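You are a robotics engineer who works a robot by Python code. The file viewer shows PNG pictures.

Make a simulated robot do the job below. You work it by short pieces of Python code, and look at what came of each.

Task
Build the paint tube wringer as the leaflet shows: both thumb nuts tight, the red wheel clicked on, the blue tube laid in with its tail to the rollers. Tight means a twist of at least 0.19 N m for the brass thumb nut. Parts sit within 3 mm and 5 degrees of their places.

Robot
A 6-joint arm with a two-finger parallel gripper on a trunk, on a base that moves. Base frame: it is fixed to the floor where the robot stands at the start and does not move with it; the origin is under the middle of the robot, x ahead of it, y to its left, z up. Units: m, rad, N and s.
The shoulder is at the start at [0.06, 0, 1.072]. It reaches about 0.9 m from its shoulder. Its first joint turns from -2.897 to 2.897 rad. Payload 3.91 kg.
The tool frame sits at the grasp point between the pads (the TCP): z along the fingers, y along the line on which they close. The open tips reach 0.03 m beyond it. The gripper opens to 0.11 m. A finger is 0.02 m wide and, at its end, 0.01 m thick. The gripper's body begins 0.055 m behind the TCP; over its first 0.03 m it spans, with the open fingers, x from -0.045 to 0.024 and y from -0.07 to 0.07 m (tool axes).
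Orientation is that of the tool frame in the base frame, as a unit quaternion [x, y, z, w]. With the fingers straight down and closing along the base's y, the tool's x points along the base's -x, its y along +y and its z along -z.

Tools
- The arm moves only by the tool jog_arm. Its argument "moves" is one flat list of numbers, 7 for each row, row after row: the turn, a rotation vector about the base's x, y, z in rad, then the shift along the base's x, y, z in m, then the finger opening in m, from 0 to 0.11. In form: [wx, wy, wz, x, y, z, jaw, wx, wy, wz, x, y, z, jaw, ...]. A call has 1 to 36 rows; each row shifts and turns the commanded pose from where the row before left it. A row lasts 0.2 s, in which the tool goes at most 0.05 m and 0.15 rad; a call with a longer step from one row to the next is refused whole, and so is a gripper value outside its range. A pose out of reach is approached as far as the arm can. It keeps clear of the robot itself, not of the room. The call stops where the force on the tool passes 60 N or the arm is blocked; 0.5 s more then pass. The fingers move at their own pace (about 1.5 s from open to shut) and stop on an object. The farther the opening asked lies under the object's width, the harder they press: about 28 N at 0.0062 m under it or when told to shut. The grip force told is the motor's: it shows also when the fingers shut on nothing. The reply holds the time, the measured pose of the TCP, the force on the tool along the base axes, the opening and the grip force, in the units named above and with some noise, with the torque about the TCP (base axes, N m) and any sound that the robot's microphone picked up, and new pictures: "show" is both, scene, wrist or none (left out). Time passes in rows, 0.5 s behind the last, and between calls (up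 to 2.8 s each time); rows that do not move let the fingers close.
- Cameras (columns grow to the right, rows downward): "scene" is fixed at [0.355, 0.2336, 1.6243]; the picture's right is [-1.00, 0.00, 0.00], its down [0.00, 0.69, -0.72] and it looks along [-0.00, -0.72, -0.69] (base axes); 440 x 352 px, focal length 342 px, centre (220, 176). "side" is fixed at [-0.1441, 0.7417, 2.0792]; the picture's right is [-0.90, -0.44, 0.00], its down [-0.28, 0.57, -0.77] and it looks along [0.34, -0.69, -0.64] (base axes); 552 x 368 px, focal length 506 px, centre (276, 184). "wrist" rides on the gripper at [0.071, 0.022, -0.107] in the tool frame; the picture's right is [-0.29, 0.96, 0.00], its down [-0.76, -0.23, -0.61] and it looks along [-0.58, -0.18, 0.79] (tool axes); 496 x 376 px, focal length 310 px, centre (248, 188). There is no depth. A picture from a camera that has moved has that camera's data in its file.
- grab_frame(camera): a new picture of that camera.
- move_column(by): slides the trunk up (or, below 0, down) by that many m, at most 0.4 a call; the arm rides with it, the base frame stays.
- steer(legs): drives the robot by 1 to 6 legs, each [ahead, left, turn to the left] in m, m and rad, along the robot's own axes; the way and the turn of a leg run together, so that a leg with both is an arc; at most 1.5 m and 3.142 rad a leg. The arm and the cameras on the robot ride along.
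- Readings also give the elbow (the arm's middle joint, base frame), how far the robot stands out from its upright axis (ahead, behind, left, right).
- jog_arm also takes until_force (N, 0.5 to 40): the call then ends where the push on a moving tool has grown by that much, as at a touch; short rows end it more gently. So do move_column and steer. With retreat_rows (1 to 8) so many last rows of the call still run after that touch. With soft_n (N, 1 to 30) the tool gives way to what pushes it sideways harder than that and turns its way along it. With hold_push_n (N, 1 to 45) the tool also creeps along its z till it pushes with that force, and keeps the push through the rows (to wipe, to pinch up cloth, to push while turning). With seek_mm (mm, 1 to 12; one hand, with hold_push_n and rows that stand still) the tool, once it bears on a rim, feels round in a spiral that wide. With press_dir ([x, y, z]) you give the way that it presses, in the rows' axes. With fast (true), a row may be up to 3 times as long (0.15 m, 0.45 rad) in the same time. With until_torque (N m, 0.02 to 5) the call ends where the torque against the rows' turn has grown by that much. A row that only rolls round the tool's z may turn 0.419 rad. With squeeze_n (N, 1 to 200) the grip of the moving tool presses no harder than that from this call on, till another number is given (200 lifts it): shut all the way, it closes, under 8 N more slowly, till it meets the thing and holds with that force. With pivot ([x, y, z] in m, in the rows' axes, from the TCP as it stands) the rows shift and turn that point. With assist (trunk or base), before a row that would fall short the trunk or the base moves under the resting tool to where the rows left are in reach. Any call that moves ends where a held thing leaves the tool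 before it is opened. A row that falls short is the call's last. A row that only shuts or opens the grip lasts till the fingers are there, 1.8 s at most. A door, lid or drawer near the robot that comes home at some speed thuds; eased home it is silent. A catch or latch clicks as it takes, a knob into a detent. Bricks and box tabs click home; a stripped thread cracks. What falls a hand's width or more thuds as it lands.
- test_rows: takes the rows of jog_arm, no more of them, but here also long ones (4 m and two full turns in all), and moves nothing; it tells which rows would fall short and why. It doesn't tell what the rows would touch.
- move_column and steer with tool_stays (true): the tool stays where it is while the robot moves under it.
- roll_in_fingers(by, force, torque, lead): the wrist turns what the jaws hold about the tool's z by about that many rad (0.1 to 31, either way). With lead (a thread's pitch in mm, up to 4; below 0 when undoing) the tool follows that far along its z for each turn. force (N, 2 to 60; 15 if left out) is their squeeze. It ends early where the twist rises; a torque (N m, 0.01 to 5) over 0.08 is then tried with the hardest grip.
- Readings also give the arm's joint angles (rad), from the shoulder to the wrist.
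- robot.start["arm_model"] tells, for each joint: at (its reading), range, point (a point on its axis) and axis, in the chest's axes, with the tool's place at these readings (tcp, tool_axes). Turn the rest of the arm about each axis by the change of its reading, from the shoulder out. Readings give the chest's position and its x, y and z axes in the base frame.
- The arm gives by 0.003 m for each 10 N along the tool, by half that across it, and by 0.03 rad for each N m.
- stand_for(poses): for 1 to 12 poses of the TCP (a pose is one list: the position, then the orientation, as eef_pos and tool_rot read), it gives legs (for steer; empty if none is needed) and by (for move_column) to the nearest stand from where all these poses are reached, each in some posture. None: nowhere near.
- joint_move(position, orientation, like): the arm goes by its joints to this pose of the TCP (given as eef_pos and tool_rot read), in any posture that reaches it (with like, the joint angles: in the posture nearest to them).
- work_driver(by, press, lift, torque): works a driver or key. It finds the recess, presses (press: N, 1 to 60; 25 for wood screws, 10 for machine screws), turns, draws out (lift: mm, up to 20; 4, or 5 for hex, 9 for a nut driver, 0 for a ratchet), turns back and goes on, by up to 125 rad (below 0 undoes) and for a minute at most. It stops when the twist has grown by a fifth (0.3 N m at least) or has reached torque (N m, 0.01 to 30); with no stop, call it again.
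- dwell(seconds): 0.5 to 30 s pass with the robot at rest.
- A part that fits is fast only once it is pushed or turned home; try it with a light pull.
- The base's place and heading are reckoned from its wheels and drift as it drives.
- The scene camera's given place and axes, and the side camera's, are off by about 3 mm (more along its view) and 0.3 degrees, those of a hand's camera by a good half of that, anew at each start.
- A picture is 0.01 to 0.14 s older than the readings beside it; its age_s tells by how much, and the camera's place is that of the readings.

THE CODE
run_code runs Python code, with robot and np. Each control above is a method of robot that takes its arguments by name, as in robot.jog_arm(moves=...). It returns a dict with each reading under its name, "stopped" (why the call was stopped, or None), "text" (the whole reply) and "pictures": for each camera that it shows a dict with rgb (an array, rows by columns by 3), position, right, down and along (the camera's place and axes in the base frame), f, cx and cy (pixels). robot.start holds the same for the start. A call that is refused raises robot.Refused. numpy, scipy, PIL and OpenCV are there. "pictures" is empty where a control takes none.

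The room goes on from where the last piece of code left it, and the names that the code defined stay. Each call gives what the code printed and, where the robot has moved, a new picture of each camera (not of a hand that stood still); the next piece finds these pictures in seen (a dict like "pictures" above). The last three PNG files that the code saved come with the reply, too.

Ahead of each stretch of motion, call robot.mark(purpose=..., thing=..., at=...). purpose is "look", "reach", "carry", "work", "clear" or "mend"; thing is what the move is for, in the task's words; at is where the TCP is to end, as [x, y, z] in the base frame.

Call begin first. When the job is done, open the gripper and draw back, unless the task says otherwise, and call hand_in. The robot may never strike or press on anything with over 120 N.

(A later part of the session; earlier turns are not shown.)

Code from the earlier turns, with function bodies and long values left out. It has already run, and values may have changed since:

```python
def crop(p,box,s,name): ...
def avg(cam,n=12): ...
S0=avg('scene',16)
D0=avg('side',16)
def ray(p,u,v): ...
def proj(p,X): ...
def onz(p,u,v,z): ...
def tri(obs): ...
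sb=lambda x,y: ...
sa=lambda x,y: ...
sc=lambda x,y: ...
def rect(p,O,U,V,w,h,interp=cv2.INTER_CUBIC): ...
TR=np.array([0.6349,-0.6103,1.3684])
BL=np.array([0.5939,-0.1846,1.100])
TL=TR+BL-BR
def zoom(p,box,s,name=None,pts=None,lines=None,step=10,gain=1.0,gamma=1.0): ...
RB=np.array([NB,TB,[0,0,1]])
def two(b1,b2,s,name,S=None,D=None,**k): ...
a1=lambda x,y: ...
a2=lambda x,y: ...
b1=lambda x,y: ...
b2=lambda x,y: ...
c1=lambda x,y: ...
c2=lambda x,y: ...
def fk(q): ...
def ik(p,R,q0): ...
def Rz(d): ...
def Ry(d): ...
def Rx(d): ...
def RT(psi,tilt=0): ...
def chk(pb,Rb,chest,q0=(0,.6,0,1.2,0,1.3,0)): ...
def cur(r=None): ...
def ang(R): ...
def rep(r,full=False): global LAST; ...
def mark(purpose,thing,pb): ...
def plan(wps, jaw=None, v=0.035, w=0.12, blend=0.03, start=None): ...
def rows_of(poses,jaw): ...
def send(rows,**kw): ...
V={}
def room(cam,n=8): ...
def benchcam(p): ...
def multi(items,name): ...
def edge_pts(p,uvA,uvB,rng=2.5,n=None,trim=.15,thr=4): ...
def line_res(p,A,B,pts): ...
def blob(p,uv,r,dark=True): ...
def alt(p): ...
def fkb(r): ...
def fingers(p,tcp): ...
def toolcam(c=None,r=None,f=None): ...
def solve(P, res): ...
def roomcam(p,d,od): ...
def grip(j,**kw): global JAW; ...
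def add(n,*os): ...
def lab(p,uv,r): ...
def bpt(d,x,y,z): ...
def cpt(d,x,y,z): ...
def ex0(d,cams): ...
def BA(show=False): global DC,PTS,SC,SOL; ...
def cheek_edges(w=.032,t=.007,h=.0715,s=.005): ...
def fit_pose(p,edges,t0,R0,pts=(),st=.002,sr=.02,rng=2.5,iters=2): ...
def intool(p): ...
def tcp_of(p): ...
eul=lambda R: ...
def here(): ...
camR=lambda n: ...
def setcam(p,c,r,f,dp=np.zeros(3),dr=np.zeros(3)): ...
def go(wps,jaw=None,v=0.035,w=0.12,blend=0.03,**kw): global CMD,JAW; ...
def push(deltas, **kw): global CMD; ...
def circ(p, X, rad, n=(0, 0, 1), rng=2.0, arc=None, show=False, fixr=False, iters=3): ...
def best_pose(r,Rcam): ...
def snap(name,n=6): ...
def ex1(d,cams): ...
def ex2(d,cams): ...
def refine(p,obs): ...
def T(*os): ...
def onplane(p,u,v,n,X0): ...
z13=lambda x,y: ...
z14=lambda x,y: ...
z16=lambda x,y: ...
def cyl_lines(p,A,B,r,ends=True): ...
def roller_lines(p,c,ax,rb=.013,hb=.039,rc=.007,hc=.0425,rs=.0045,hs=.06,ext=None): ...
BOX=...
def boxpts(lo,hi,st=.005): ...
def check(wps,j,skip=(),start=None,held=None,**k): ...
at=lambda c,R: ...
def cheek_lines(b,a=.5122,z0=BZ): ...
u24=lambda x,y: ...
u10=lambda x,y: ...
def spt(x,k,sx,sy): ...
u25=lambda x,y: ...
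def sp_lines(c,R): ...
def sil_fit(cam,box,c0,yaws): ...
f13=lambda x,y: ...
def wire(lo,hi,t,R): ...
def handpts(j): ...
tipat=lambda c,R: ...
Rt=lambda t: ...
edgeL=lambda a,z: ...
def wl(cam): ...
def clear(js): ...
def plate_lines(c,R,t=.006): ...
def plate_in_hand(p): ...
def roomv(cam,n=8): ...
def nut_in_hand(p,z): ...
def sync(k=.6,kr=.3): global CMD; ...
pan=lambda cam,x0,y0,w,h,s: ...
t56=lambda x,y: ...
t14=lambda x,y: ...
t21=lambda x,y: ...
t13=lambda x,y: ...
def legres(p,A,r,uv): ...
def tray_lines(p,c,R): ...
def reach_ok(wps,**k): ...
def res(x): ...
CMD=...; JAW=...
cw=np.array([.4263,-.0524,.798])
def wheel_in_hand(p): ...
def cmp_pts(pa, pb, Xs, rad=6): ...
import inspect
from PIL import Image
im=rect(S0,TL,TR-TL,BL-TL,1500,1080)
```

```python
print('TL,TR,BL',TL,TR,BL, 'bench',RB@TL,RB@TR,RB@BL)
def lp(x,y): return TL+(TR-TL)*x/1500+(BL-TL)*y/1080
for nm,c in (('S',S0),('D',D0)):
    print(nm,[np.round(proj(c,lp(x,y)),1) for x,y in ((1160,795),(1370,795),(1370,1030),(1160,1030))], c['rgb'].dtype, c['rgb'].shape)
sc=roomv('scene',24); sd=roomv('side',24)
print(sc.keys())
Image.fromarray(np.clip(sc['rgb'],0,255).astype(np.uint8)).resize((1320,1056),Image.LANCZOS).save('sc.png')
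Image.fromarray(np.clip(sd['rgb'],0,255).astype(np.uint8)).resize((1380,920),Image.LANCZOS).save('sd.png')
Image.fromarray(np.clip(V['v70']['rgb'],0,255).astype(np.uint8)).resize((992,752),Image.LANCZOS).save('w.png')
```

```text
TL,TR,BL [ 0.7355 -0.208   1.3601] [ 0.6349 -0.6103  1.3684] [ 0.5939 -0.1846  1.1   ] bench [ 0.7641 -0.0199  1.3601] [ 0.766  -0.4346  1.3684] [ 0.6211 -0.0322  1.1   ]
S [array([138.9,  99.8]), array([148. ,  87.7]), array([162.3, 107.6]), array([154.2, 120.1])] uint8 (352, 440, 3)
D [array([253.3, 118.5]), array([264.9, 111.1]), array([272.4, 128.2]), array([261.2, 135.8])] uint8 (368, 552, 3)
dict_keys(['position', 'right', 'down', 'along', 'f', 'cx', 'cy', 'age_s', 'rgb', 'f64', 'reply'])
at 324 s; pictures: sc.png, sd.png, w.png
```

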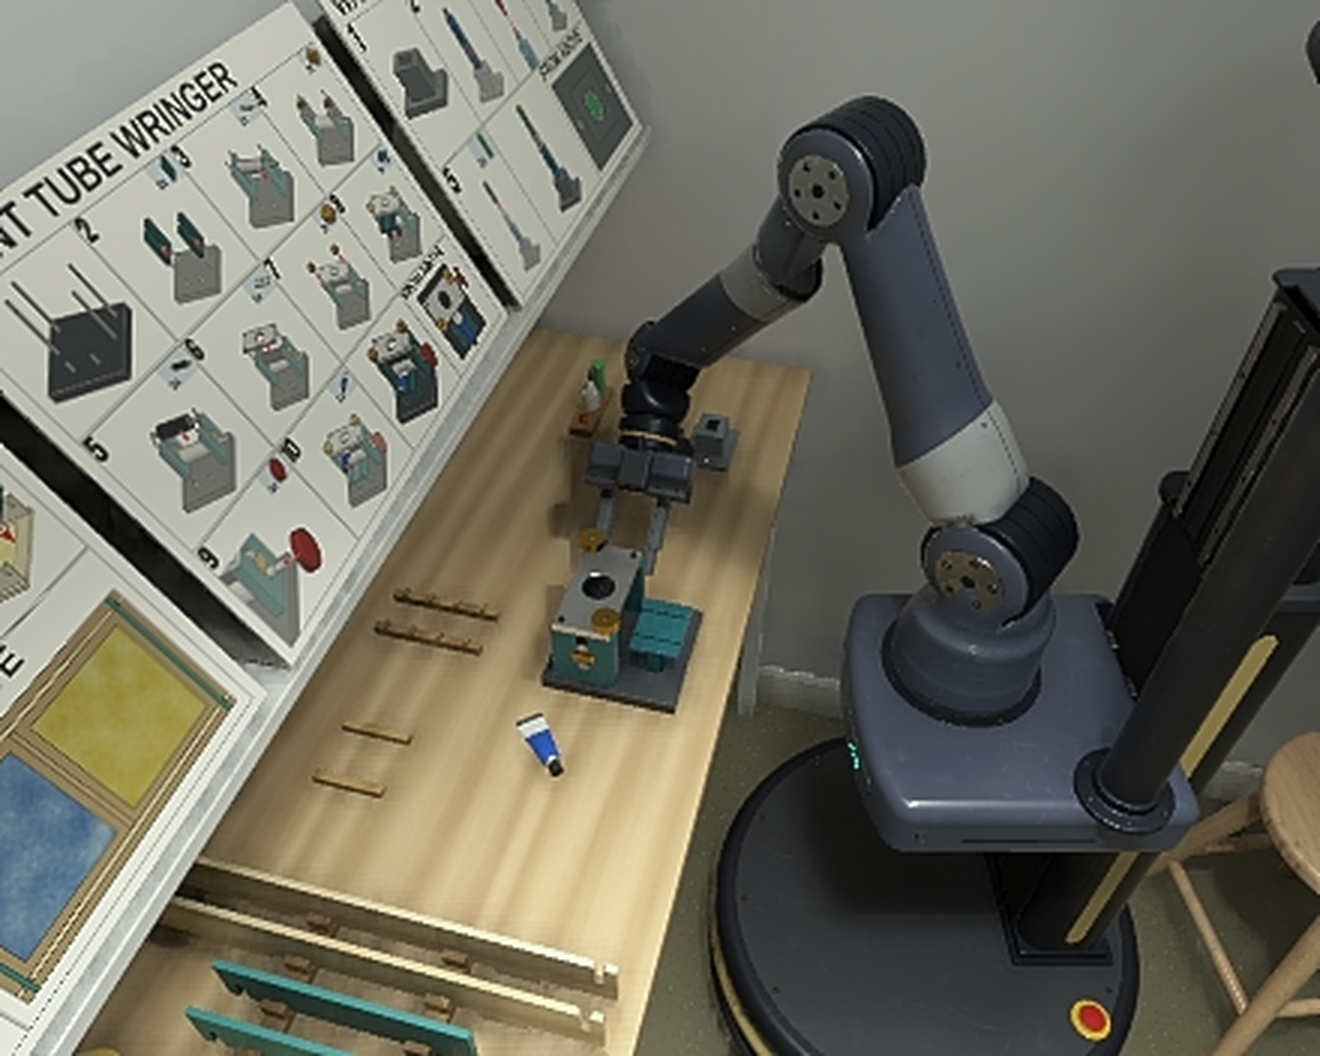

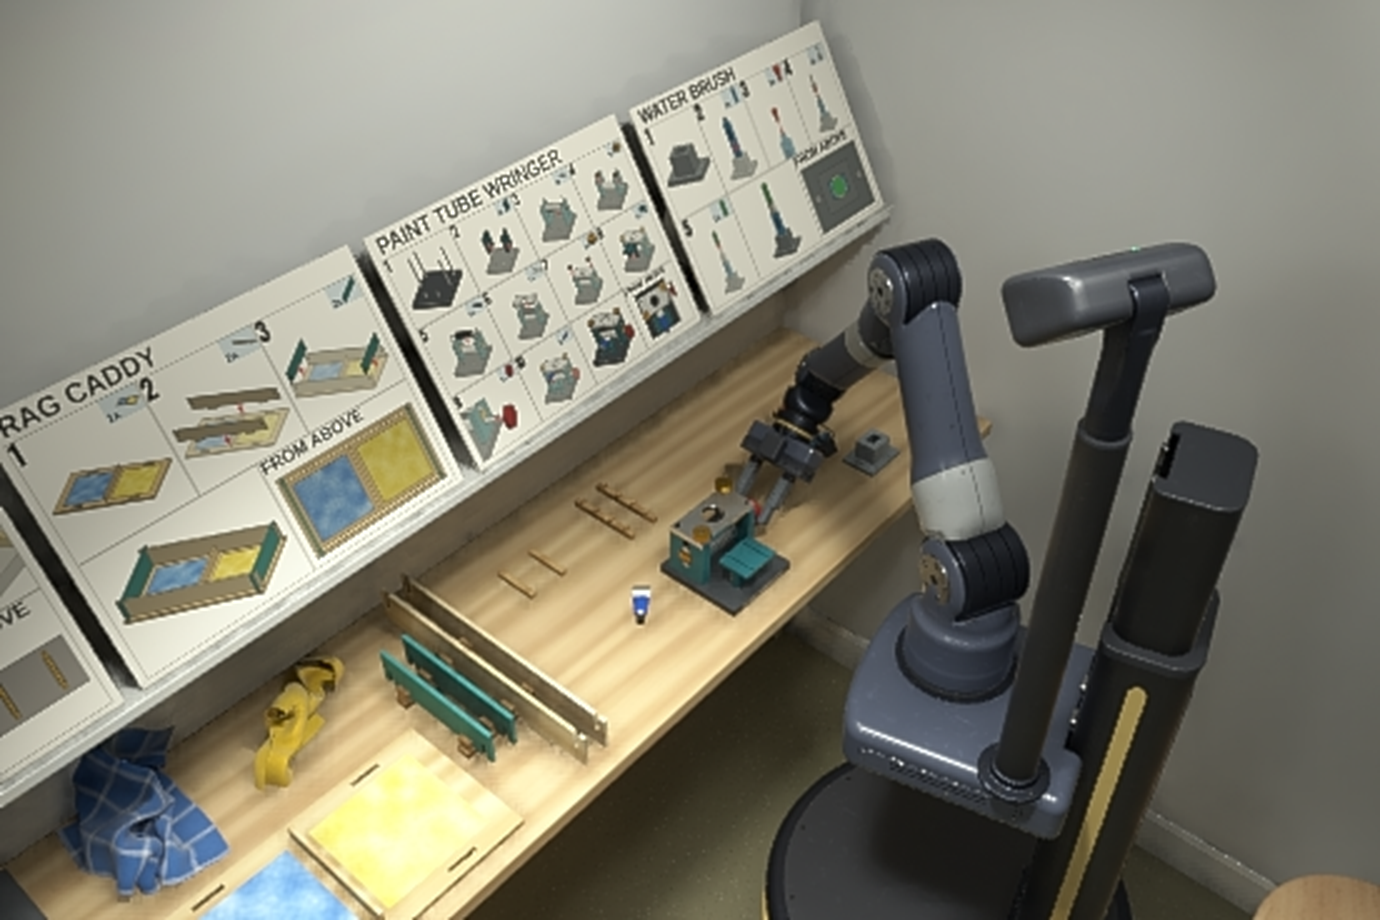

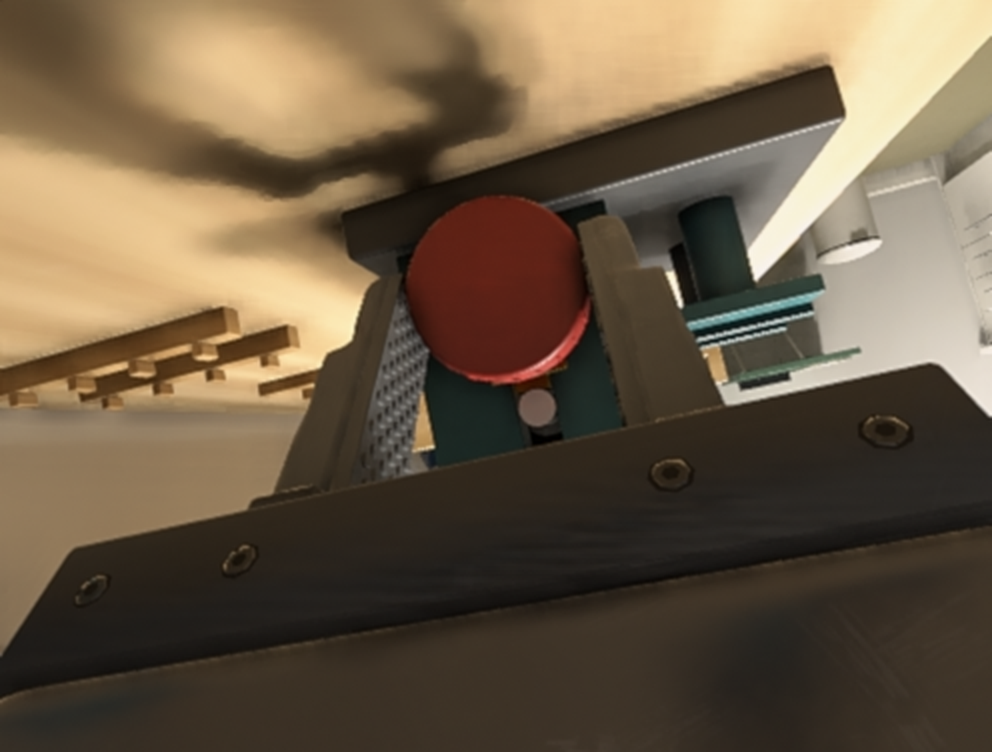

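```python
import cv2
from scipy.optimize import least_squares
from scipy.ndimage import gaussian_filter
crop=sc['f64'][78:130,130:175]
Image.fromarray(np.clip(crop,0,255).astype(np.uint8)).resize((45*20,52*20),Image.NEAREST).save('raw1.png')
crop=sd['f64'][104:142,246:280]
Image.fromarray(np.clip(crop,0,255).astype(np.uint8)).resize((34*24,38*24),Image.NEAREST).save('raw2.png')
Sn=dict(S0); Sn['rgb']=sc['rgb']; Dn=dict(D0); Dn['rgb']=sd['rgb']
a=pan(Sn,760,730,720,340,2); b=pan(Dn,760,730,720,340,2)
Image.fromarray(np.clip(np.vstack([a,b]),0,255).astype(np.uint8)).save('pans.png')
```

```text
at 324 s; pictures: raw1.png, raw2.png, pans.png
```

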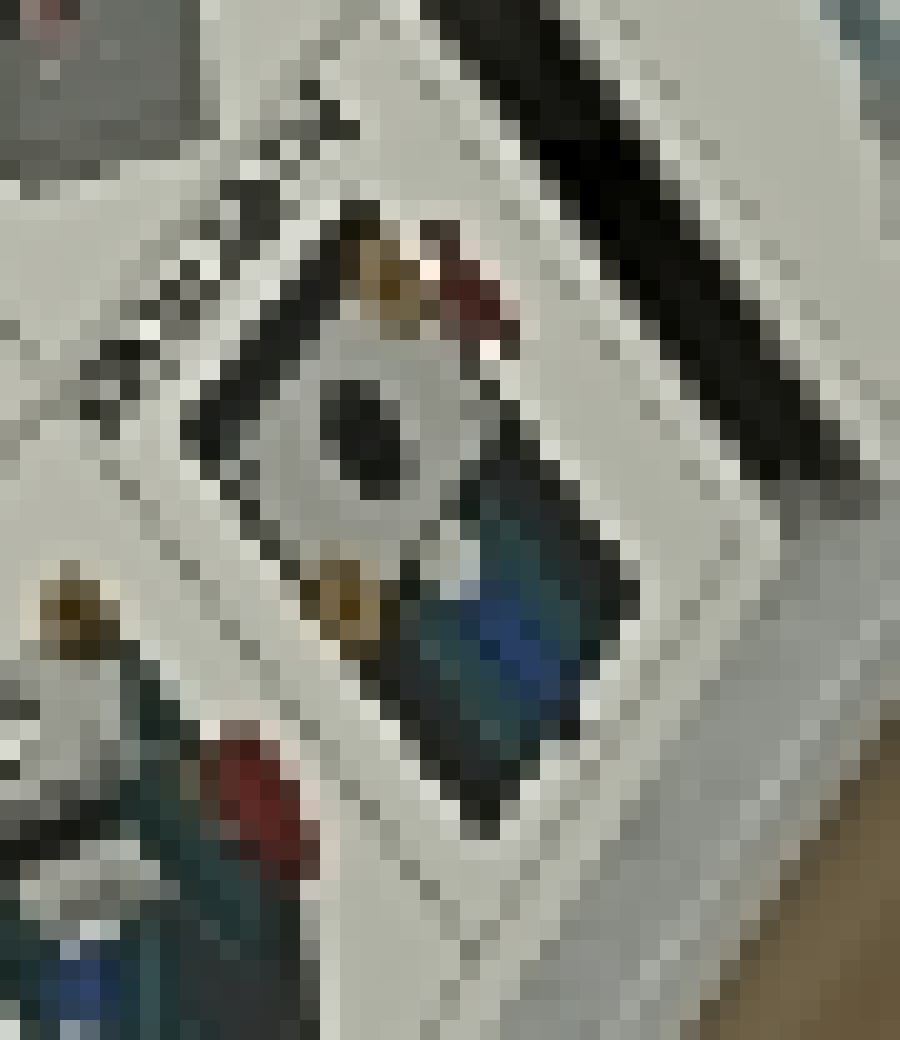

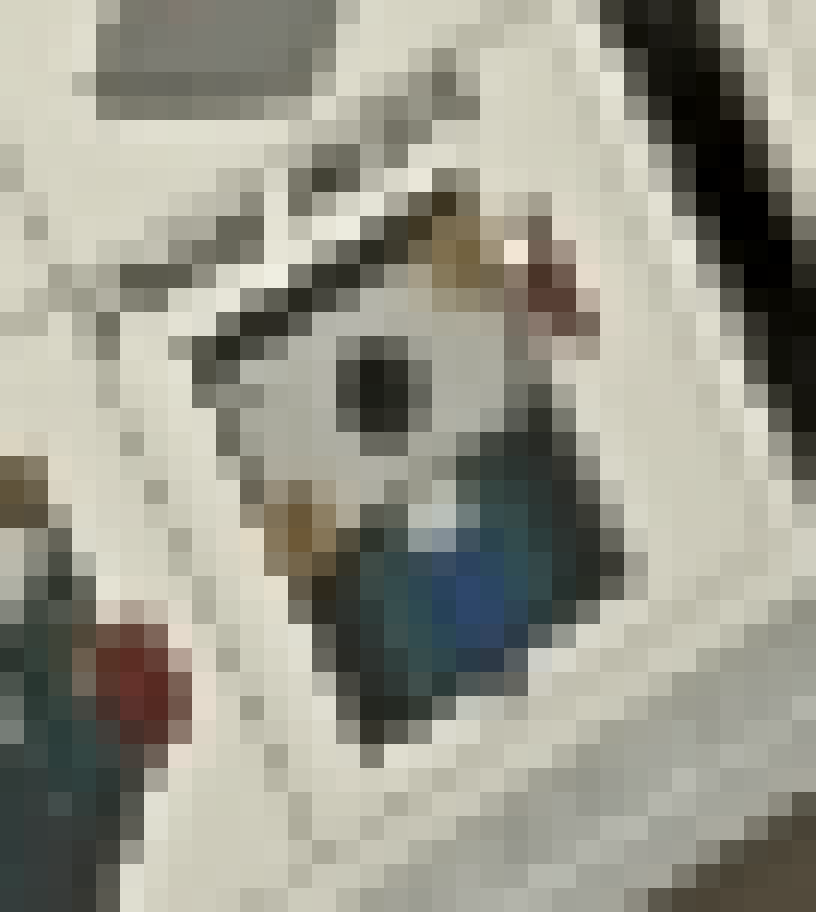

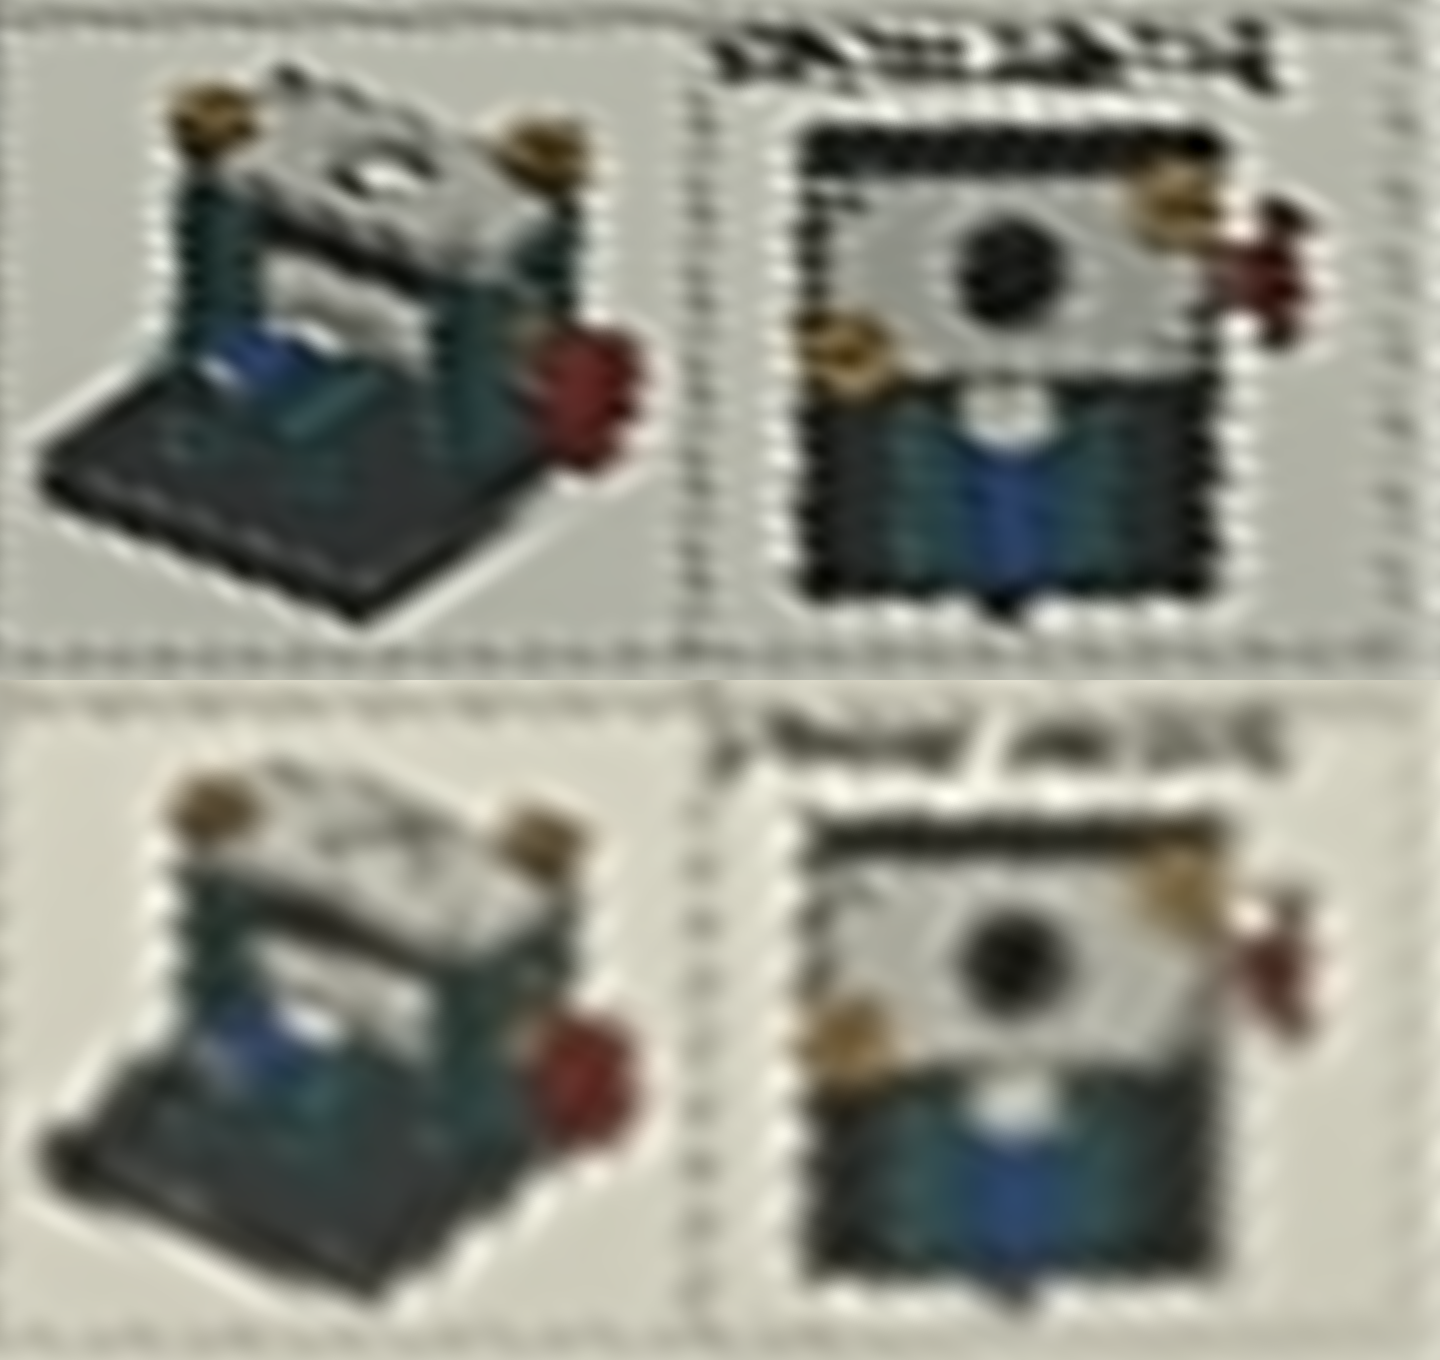

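```python
from scipy.spatial import ConvexHull
def pj(p,X):
    X=np.atleast_2d(X); d=X-p['position']
    z=d@p['along']
    return np.c_[p['cx']+p['f']*(d@p['right'])/z, p['cy']+p['f']*(d@p['down'])/z]
print(pj(V['v17'],np.array([0.5469,-0.2368,0.7802])), proj(V['v17'],np.array([0.5469,-0.2368,0.7802])))
# which views show the tube
for k,p in V.items():
    try:
        q=np.array([proj(p,np.array(X)) for X in ([0.5576,-0.228,0.78],[0.506,-0.171,0.79])])
    except Exception as e: continue
    dd=(np.array([0.53,-0.2,0.785])-p['position'])
    if dd@p['along']>0 and (q[:,0]>0).all() and (q[:,0]<496).all() and (q[:,1]>0).all() and (q[:,1]<376).all():
        print(k,np.round(q.ravel()),round(np.linalg.norm(dd),3),np.round(p['position'],3))
```

```text
[[320.0671 102.7289]] [320.0671 102.7289]
v10 [ 85.  82. 143.   8.] 0.242 [ 0.438 -0.12   0.994]
v11 [ 52. 111. 117.  25.] 0.195 [ 0.448 -0.12   0.943]
v12 [ 52. 114. 116.  29.] 0.196 [ 0.447 -0.118  0.943]
v17 [334. 112. 440.  15.] 0.217 [ 0.414 -0.26   0.959]
v24 [ 16. 179.  59. 116.] 0.245 [ 0.432 -0.057  0.958]
v27 [327. 110. 405.  22.] 0.26 [ 0.439 -0.26   1.021]
v28 [327. 113. 407.  24.] 0.254 [ 0.439 -0.259  1.014]
v29 [341. 138. 439.  39.] 0.218 [ 0.438 -0.26   0.973]
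v44 [158. 248. 227. 213.] 0.241 [ 0.36  -0.163  0.951]
v45 [148. 278. 224. 244.] 0.222 [ 0.359 -0.164  0.922]
v46 [147. 278. 223. 245.] 0.222 [ 0.359 -0.163  0.922]
v47 [138.  61. 152. 152.] 0.283 [ 0.542 -0.337  1.033]
v48 [136.  66. 150. 159.] 0.275 [ 0.544 -0.337  1.023]
v49 [134.  65. 149. 159.] 0.275 [ 0.543 -0.337  1.023]
v54 [268. 216. 324. 247.] 0.355 [ 0.513 -0.455  1.031]
v55 [269. 223. 326. 255.] 0.349 [ 0.513 -0.456  1.021]
v56 [367. 195. 455. 195.] 0.328 [ 0.474 -0.426  1.016]
v67 [235. 130. 281. 137.] 0.417 [ 0.491 -0.598  0.901]
v68 [239. 158. 287. 163.] 0.392 [ 0.491 -0.584  0.857]
v69 [234. 155. 286. 161.] 0.369 [ 0.489 -0.559  0.859]
v70 [235. 156. 286. 161.] 0.371 [ 0.489 -0.561  0.857]
at 324 s; pictures: none, as the robot has not moved
```

```python
def tube_frame(x):
    E=np.array(x[:3]); h=np.radians(x[3]); pt=np.radians(x[4]); ro=np.radians(x[5])
    # d from tail to cap
    d=np.array([-np.cos(h)*np.cos(pt),-np.sin(h)*np.cos(pt),np.sin(pt)])
    s=np.array([-np.sin(h),np.cos(h),0]); u=np.cross(s,d); u*=np.sign(u[2])
    s2=s*np.cos(ro)+u*np.sin(ro); u2=-s*np.sin(ro)+u*np.cos(ro)
    return E,d,s2,u2
def ring(fr,l,w,t,n=48):
    E,d,s,u=fr; th=np.linspace(0,2*np.pi,n,endpoint=False)
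    return E+d*l+np.outer(np.cos(th)*w,s)+np.outer(np.sin(th)*t,u)
# shape: Lb, wb, tb, Ls, rs, Lc0, Lc1, rc, w0
shape0=np.array([0.024,0.0127,0.002,0.064,0.009,0.067,0.078,0.0062,0.014])
pose0=np.array([0.5576,-0.228,0.7805,-48,6,0])
def tube_rings(pose,sh):
    fr=tube_frame(pose); Lb,wb,tb,Ls,rs,Lc0,Lc1,rc,w0=sh
    return [ring(fr,0,w0,0.0005),ring(fr,Lb,wb,tb),ring(fr,Ls,rs,rs),ring(fr,Lc0,rc,rc),ring(fr,Lc1,rc,rc)]
from PIL import ImageDraw
def tube_tile(p,pose,sh,S=600,draw=True,gamma=1.0):
    rs=tube_rings(pose,sh); P=pj(p,np.vstack(rs)); c=(P.min(0)+P.max(0))/2; h=(P.max(0)-P.min(0)).max()/2+8
    s=S/(2*h)
    M=np.array([[s,0,-(c[0]-h)*s+0.5*s-0.5],[0,s,-(c[1]-h)*s+0.5*s-0.5]])
    src=(255*(p['rgb']/255.)**gamma).astype(np.uint8)
    im=Image.fromarray(cv2.warpAffine(src,M,(S,S),flags=cv2.INTER_CUBIC))
    if draw:
        dr=ImageDraw.Draw(im)
        for r in rs:
            q=(pj(p,r)-(c-h))*s
            dr.line([tuple(x) for x in np.vstack([q,q[:1]])],fill=(255,0,0),width=1)
    return np.array(im)
ks=['v11','v29','v45','v48','v56','v17']
t=[tube_tile(V[k],pose0,shape0) for k in ks]
Image.fromarray(np.vstack([np.hstack(t[:3]),np.hstack(t[3:])])).save('tt.png')
import dis
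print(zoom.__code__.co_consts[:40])
```

```text
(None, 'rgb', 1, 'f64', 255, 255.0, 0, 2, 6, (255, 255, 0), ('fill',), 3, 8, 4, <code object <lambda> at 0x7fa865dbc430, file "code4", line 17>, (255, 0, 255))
at 324 s; pictures: tt.png
```

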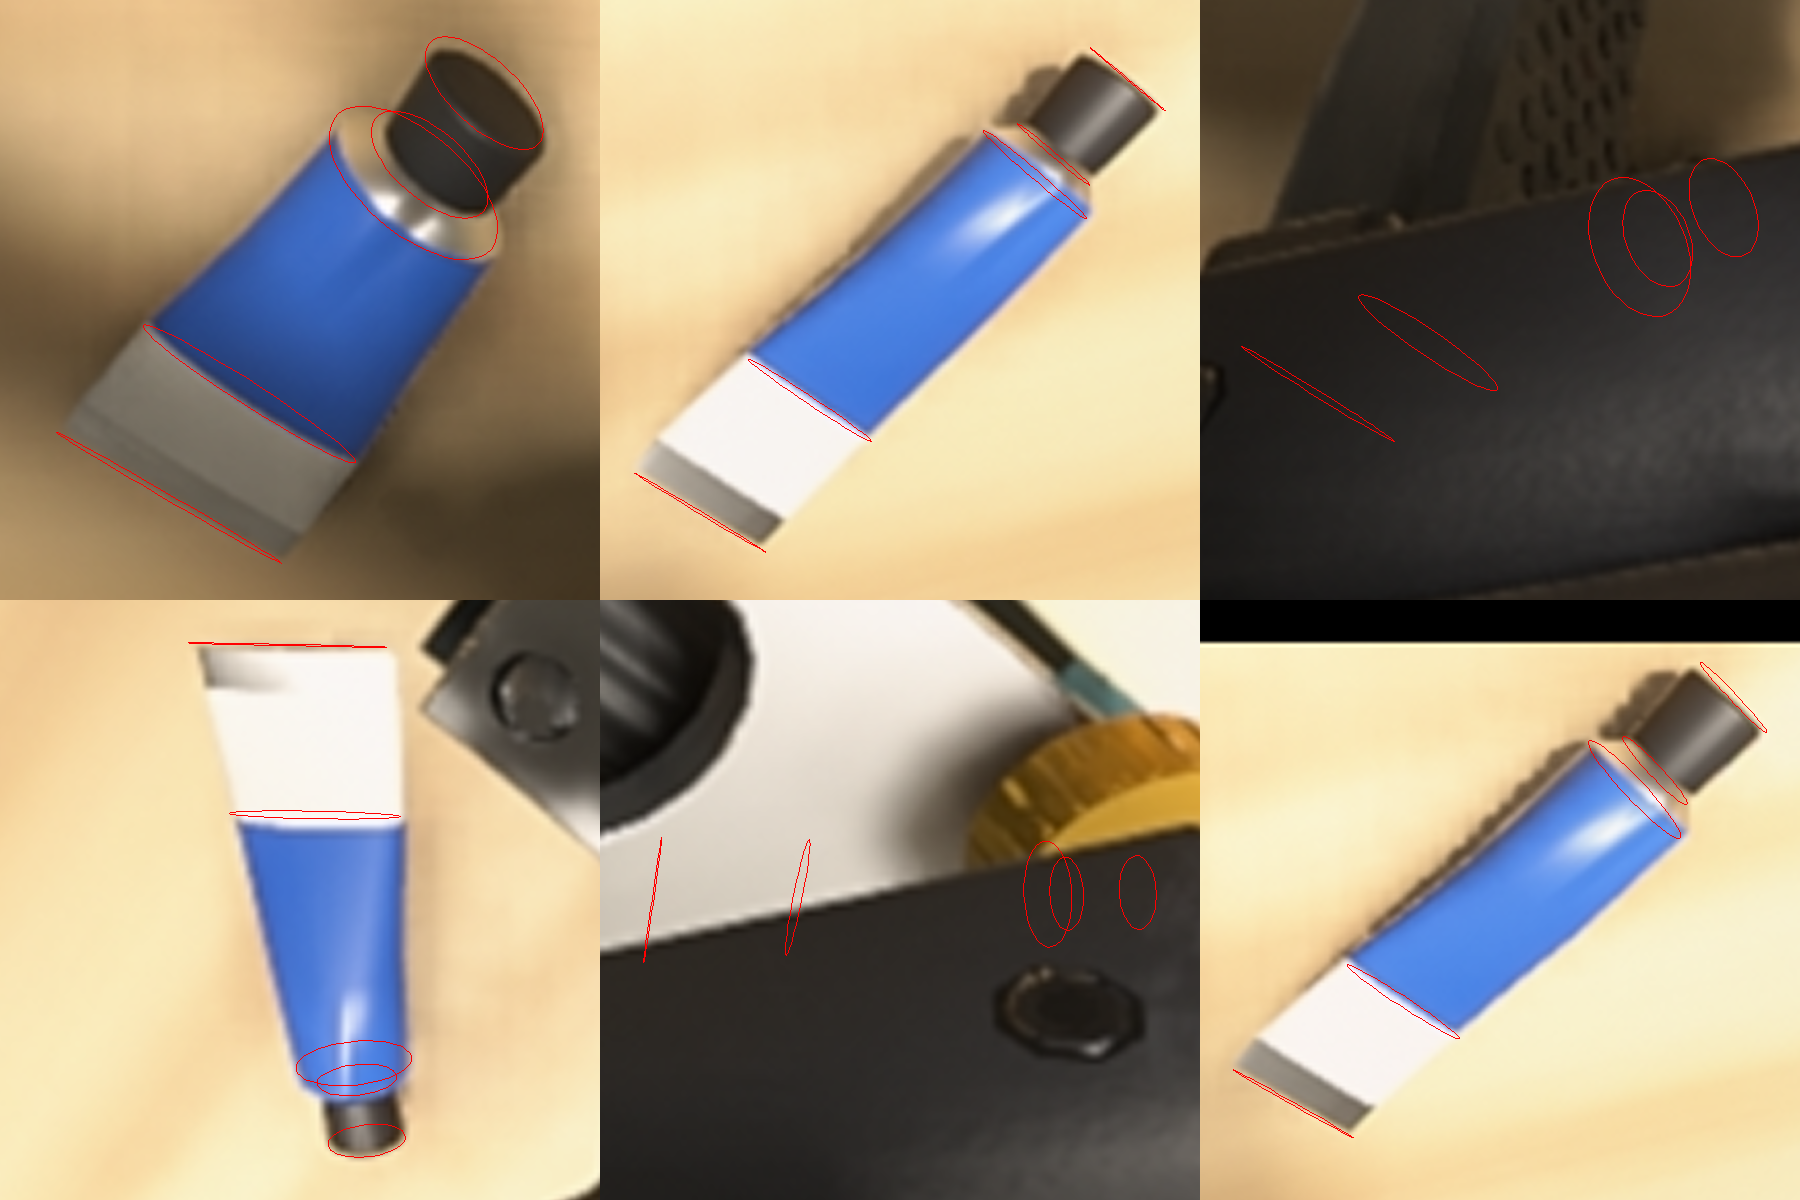

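```python
def tile2px(p,pose,sh,pts,S=600):
    rs=tube_rings(pose,sh); P=pj(p,np.vstack(rs)); c=(P.min(0)+P.max(0))/2; h=(P.max(0)-P.min(0)).max()/2+8
    s=S/(2*h); return np.array(pts,float)/s+(c-h)
PK={'v11':[[(62,428),(283,562)],[(151,322),(250,406),(360,461)],[(332,131),(352,188),(400,232),(445,255),(493,262)],[(386,126),(400,167),(440,203),(481,211)],[(431,57),(447,49),(500,75),(538,120),(545,147),(470,127)]],
'v29':[[(37,468),(162,544)],[(152,353),(212,392),(271,437)],[(386,131),(438,170),(491,211)],[(431,121),(459,147),(486,174)],[(485,54),(522,80),(559,110)]],
'v48':[[(197,47),(394,52)],[(239,222),(320,227),(405,224)],[(302,484),(325,500),(355,503),(395,494),(406,478)],[],[(329,540),(345,555),(366,558),(392,550),(404,533)]],
'v17':[[(33,466),(151,533)],[(148,359),(205,395),(262,434)],[(394,142),(442,186),(488,229)],[(434,134),(465,164),(494,194)],[(492,69),(530,96),(561,133)]]}
PX={k:[tile2px(V[k],pose0,shape0,q) if len(q) else np.zeros((0,2)) for q in v] for k,v in PK.items()}
def dpoly(q,P):
    A=P; B=np.roll(P,-1,0); AB=B-A
    t=np.clip(((q-A)*AB).sum(1)/np.maximum((AB*AB).sum(1),1e-12),0,1)
    D=A+t[:,None]*AB-q; i=np.argmin((D*D).sum(1)); return D[i]
kk=list(PX)
def res(x):
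    pose=x[:6]; sh=x[6:15]; out=[]
    rs=tube_rings(pose,sh)
    for j,k in enumerate(kk):
        off=x[15+2*j:17+2*j]
        for i,(r,qs) in enumerate(zip(rs,PX[k])):
            P=pj(V[k],r)+off
            for m,q in enumerate(qs):
                if i<2 and (m==0 or m==len(qs)-1):
                    D=P[[0,24]]-q; out+=list(D[np.argmin((D*D).sum(1))])
                else: out+=list(dpoly(q,P))
        out+=list(off*0.5)
    out.append(pose[5]*0.5)
    return np.array(out)
x0=np.r_[pose0,shape0,np.zeros(8)]
sol=least_squares(res,x0,x_scale=np.r_[[1e-3]*3,[1]*3,[1e-3]*9,[1]*8])
poseT=sol.x[:6]; shT=sol.x[6:15]
print(poseT, shT*1000, sol.x[15:], np.sqrt(np.mean(sol.fun**2)))
t=[tube_tile(V[k],poseT,shT) for k in ['v11','v29','v10','v48','v24','v17']]
Image.fromarray(np.vstack([np.hstack(t[:3]),np.hstack(t[3:])])).save('tt.png')
fr=tube_frame(poseT); print([fr[0]+fr[1]*l for l in (0,shT[0],shT[3],shT[6])])
```

```text
[  0.5573  -0.228    0.78   -48.4829   5.9687   0.3242] [24.1914 12.6157  2.1325 64.4147  9.7581 67.603  77.0325  6.0239 13.7843] [ 0.4757  0.4386 -0.0207 -0.5888  0.8644  1.3017 -0.0652 -0.1415] 0.4107490596677158
[array([ 0.5573, -0.228 ,  0.78  ]), array([ 0.5414, -0.21  ,  0.7825]), array([ 0.5149, -0.18  ,  0.7867]), array([ 0.5065, -0.1706,  0.788 ])]
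at 324 s; pictures: tt.png
```

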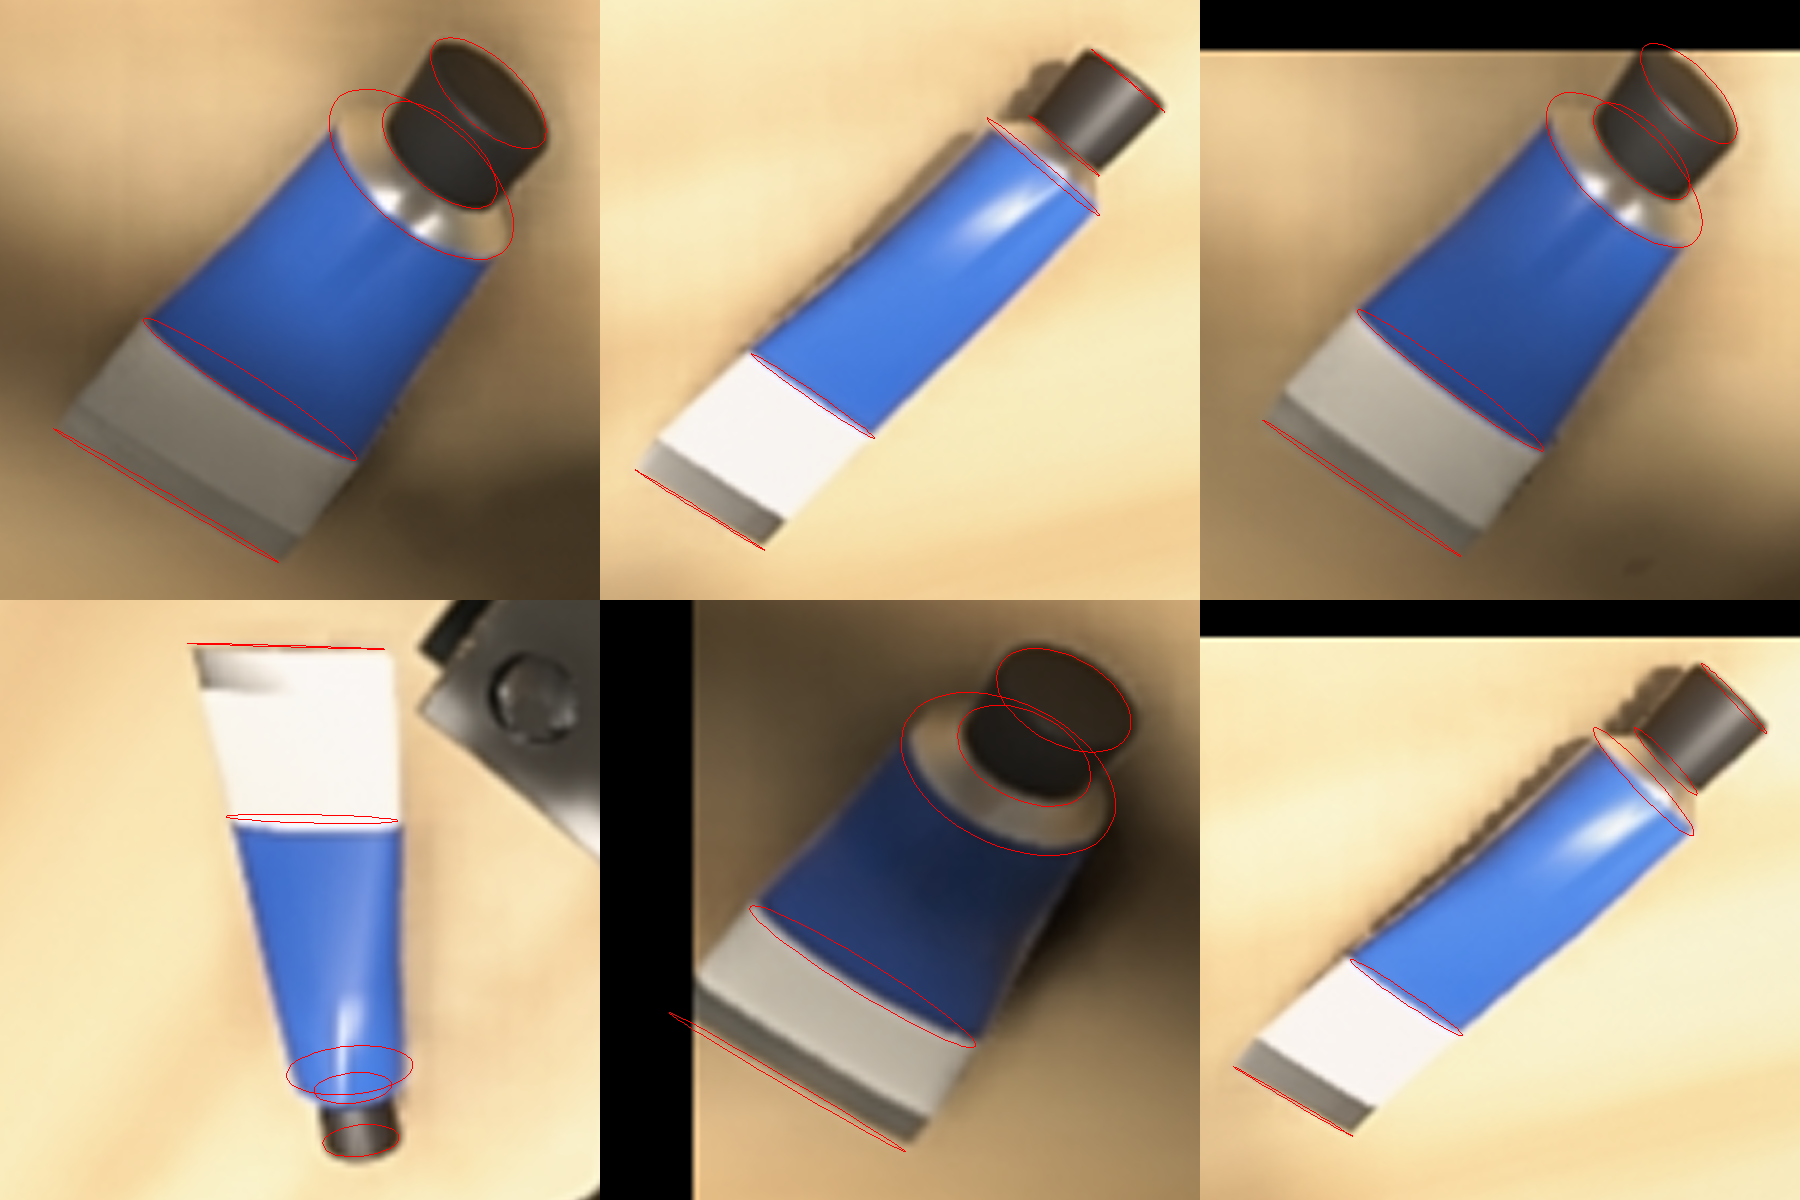

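```python
def leaf_xy(cam,U,Vv):
    d=cam['along'][None,None]+((U-cam['cx'])/cam['f'])[...,None]*cam['right']+((Vv-cam['cy'])/cam['f'])[...,None]*cam['down']
    ex=(TR-TL)/1500; ey=(BL-TL)/1080; n=np.cross(ex,ey)
    t=((TL-cam['position'])@n)/(d@n); X=cam['position']+d*t[...,None]-TL
    A=np.linalg.pinv(np.c_[ex,ey]); return X@A[0],X@A[1]
def sm(d,w=0.6): return np.clip(0.5+d/(2*w),0,1)
def layers(u,v,g):
    k,dt,dc,pw,ph,rh,rn,w0,w1,w2,tv=g
    def at_z(z):
        s=1-k*z*1e-3; return (u-10)*s+10,(v+25)*s-25
    def rc(z,u0,u1,v0,v1):
        a,b=at_z(z); return sm(a-u0)*sm(u1-a)*sm(b-v0)*sm(v1-b)
    def ci(z,u0,v0,r):
        a,b=at_z(z); return sm(r-np.hypot(a-u0,b-v0))
    def tz(z,v0,v1,h0,h1):
        a,b=at_z(z); h=h0+(h1-h0)*(b-v0)/(v1-v0); return sm(h-abs(a))*sm(b-v0)*sm(v1-b)
    L=[('base',rc(0,-65,65,-95.2,44.6)),
       ('red',np.maximum(rc(25,w0,w1,-8,8),rc(25,w1,w2,-22,22))),
       ('teal',rc(37,-34,34,tv-25,tv+25)),
       ('crimp',tz(38,dt-5,dt,13.8,13.8)),('white',tz(41,dt-24.2,dt-5,12.6,13.8)),('blue',tz(46,dt-64.2,dt-24.2,9,12.6)),
       ('cone',tz(46,dc-67.4,dc-64.2,5.5,9)),('cap',tz(48,dc-77,dc-67.4,6,6)),
       ('teal',np.maximum(rc(71,-57,-43,-32,32),rc(71,43,57,-32,32))),
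       ('plate',rc(80,-pw,pw,-ph,ph)),('hole',ci(80,0,0,rh)),
       ('stud',np.maximum(ci(84,-50,22,4),ci(84,50,-22,4))),
       ('nut',np.maximum(ci(92,-50,-22,rn),ci(92,50,22,rn)))]
    names=['bg']+sorted(set(n for n,_ in L)); M={n:np.zeros_like(u) for n in names}; M['bg']+=1
    for n,m in L:
        for q in M: M[q]*=(1-m)
        M[n]+=m
    return names,np.array([M[n] for n in names])
def mkfit(cam,img,box,ss=6):
    x0,y0,x1,y1=box
    U,Vv=np.meshgrid(x0+(np.arange((x1-x0)*ss)+0.5)/ss,y0+(np.arange((y1-y0)*ss)+0.5)/ss)
    c={k:np.array(cam[k],float) for k in ('position','right','down','along','f','cx','cy')}
    X,Y=leaf_xy(c,U,Vv)
    Xc=X.reshape(y1-y0,ss,x1-x0,ss).mean((1,3)); Yc=Y.reshape(y1-y0,ss,x1-x0,ss).mean((1,3))
    mask=(Xc>1135)&(Xc<1430)&(Yc>785)&(Yc<1050)
    lum=img[y0:y1,x0:x1]@np.array([0.299,0.587,0.114])
    def model(x,ret=False):
        dx=X-1265-x[0]; dy=Y-868-x[1]
        u=dx/x[2]+x[4]*dy; v=-dy/x[3]+x[5]*dx
        names,M=layers(u,v,x[6:17])
        s1,am,s2,ga=x[17:21]
        M=gaussian_filter(M,(0,abs(s1)*ss,abs(s1)*ss),truncate=5)
        M=M.reshape(len(names),y1-y0,ss,x1-x0,ss).mean((2,4))
        col=x[21:21+len(names)]
        I=np.tensordot(np.abs(col/255)**ga,M,1)**(1/ga)*255
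        I=I+am*(I-gaussian_filter(I,s2,truncate=5))
        r=(I-lum)[mask]
        if ret: return names,I,lum,mask
        return np.r_[r,(col-col0)*cw,(x[16]+64.7)*5]
    return model
names=['bg','base','blue','cap','cone','crimp','hole','nut','plate','red','stud','teal','white']
col0=np.array([180,42,60,25,140,140,25,95,148,50,110,58,170.]); cw=np.array([0,0,0.1,0.5,0.2,0.2,0.1,0,0,0,0.1,0,0.1])
fits={}
for nm,cam,img,box,gain in (('S',S0,sc['f64'],(130,78,175,130),1),('D',D0,sd['f64'],(244,102,282,144),1.15)):
    col0=np.array([180,42,60,25,140,140,25,95,148,50,110,58,170.])*gain
    m=mkfit(cam,img,box)
    x0=np.r_[0,0,1.61,1.68,0,0, 0.2,-26,-26,58,29,16,12.5,66,78,88,-64.7, 0.3,0.8,1.0,1.0,col0]
    s=least_squares(m,x0,x_scale=np.r_[1,1,.01,.01,.005,.005,.1,[1]*10,.05,.1,.1,.1,[5]*13],diff_step=None,max_nfev=40)
    J=s.jac; sig=np.sqrt(np.mean(s.fun**2)); cov=np.linalg.pinv(J.T@J)*sig**2
    print(nm,'rms',sig); print(np.round(s.x[:21],2)); print(np.round(np.sqrt(np.diag(cov))[:21],2)); print(dict(zip(names,np.round(s.x[21:]))))
    fits[nm]=(m,s.x)
    nn,I,lum,mask=m(s.x,True)
    o=np.hstack([I,lum,128+(I-lum)*mask*3]); Image.fromarray(np.clip(o,0,255).astype(np.uint8)).resize((o.shape[1]*12,o.shape[0]*12),Image.NEAREST).save(f'fit{nm}.png')
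```

```text
S rms 9.540119040630518
[  0.5    0.99   1.58   1.67   0.01  -0.     0.13 -27.19 -25.62  60.68  29.87  15.65  13.61  68.53  79.63  89.92 -62.19  -0.03   0.8    0.89  -0.69]
[    0.1      0.09     0.       0.       0.       0.       0.04     0.25     0.3      0.24     0.15     0.19     0.19     0.61     0.39     0.26
     1.07 14296.97     0.07     0.07     0.14]
{'bg': np.float64(181.0), 'base': np.float64(50.0), 'blue': np.float64(58.0), 'cap': np.float64(52.0), 'cone': np.float64(59.0), 'crimp': np.float64(79.0), 'hole': np.float64(46.0), 'nut': np.float64(95.0), 'plate': np.float64(144.0), 'red': np.float64(61.0), 'stud': np.float64(91.0), 'teal': np.float64(60.0), 'white': np.float64(155.0)}
D rms 9.530277936197328
[  3.32   5.44   1.58   1.64   0.01  -0.     0.49 -27.46 -24.38  58.4   30.6   15.11  14.53  68.44  79.82  88.93 -63.35   0.3    0.3    1.21  -0.07]
[0.22 0.21 0.01 0.01 0.   0.   0.07 0.57 0.8  0.35 0.31 0.36 0.35 0.73 0.71 0.47 1.49 0.03 0.09 0.37 0.22]
{'bg': np.float64(207.0), 'base': np.float64(58.0), 'blue': np.float64(66.0), 'cap': np.float64(54.0), 'cone': np.float64(102.0), 'crimp': np.float64(79.0), 'hole': np.float64(50.0), 'nut': np.float64(111.0), 'plate': np.float64(168.0), 'red': np.float64(68.0), 'stud': np.float64(86.0), 'teal': np.float64(69.0), 'white': np.float64(179.0)}
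at 324 s; pictures: fitS.png, fitD.png
```

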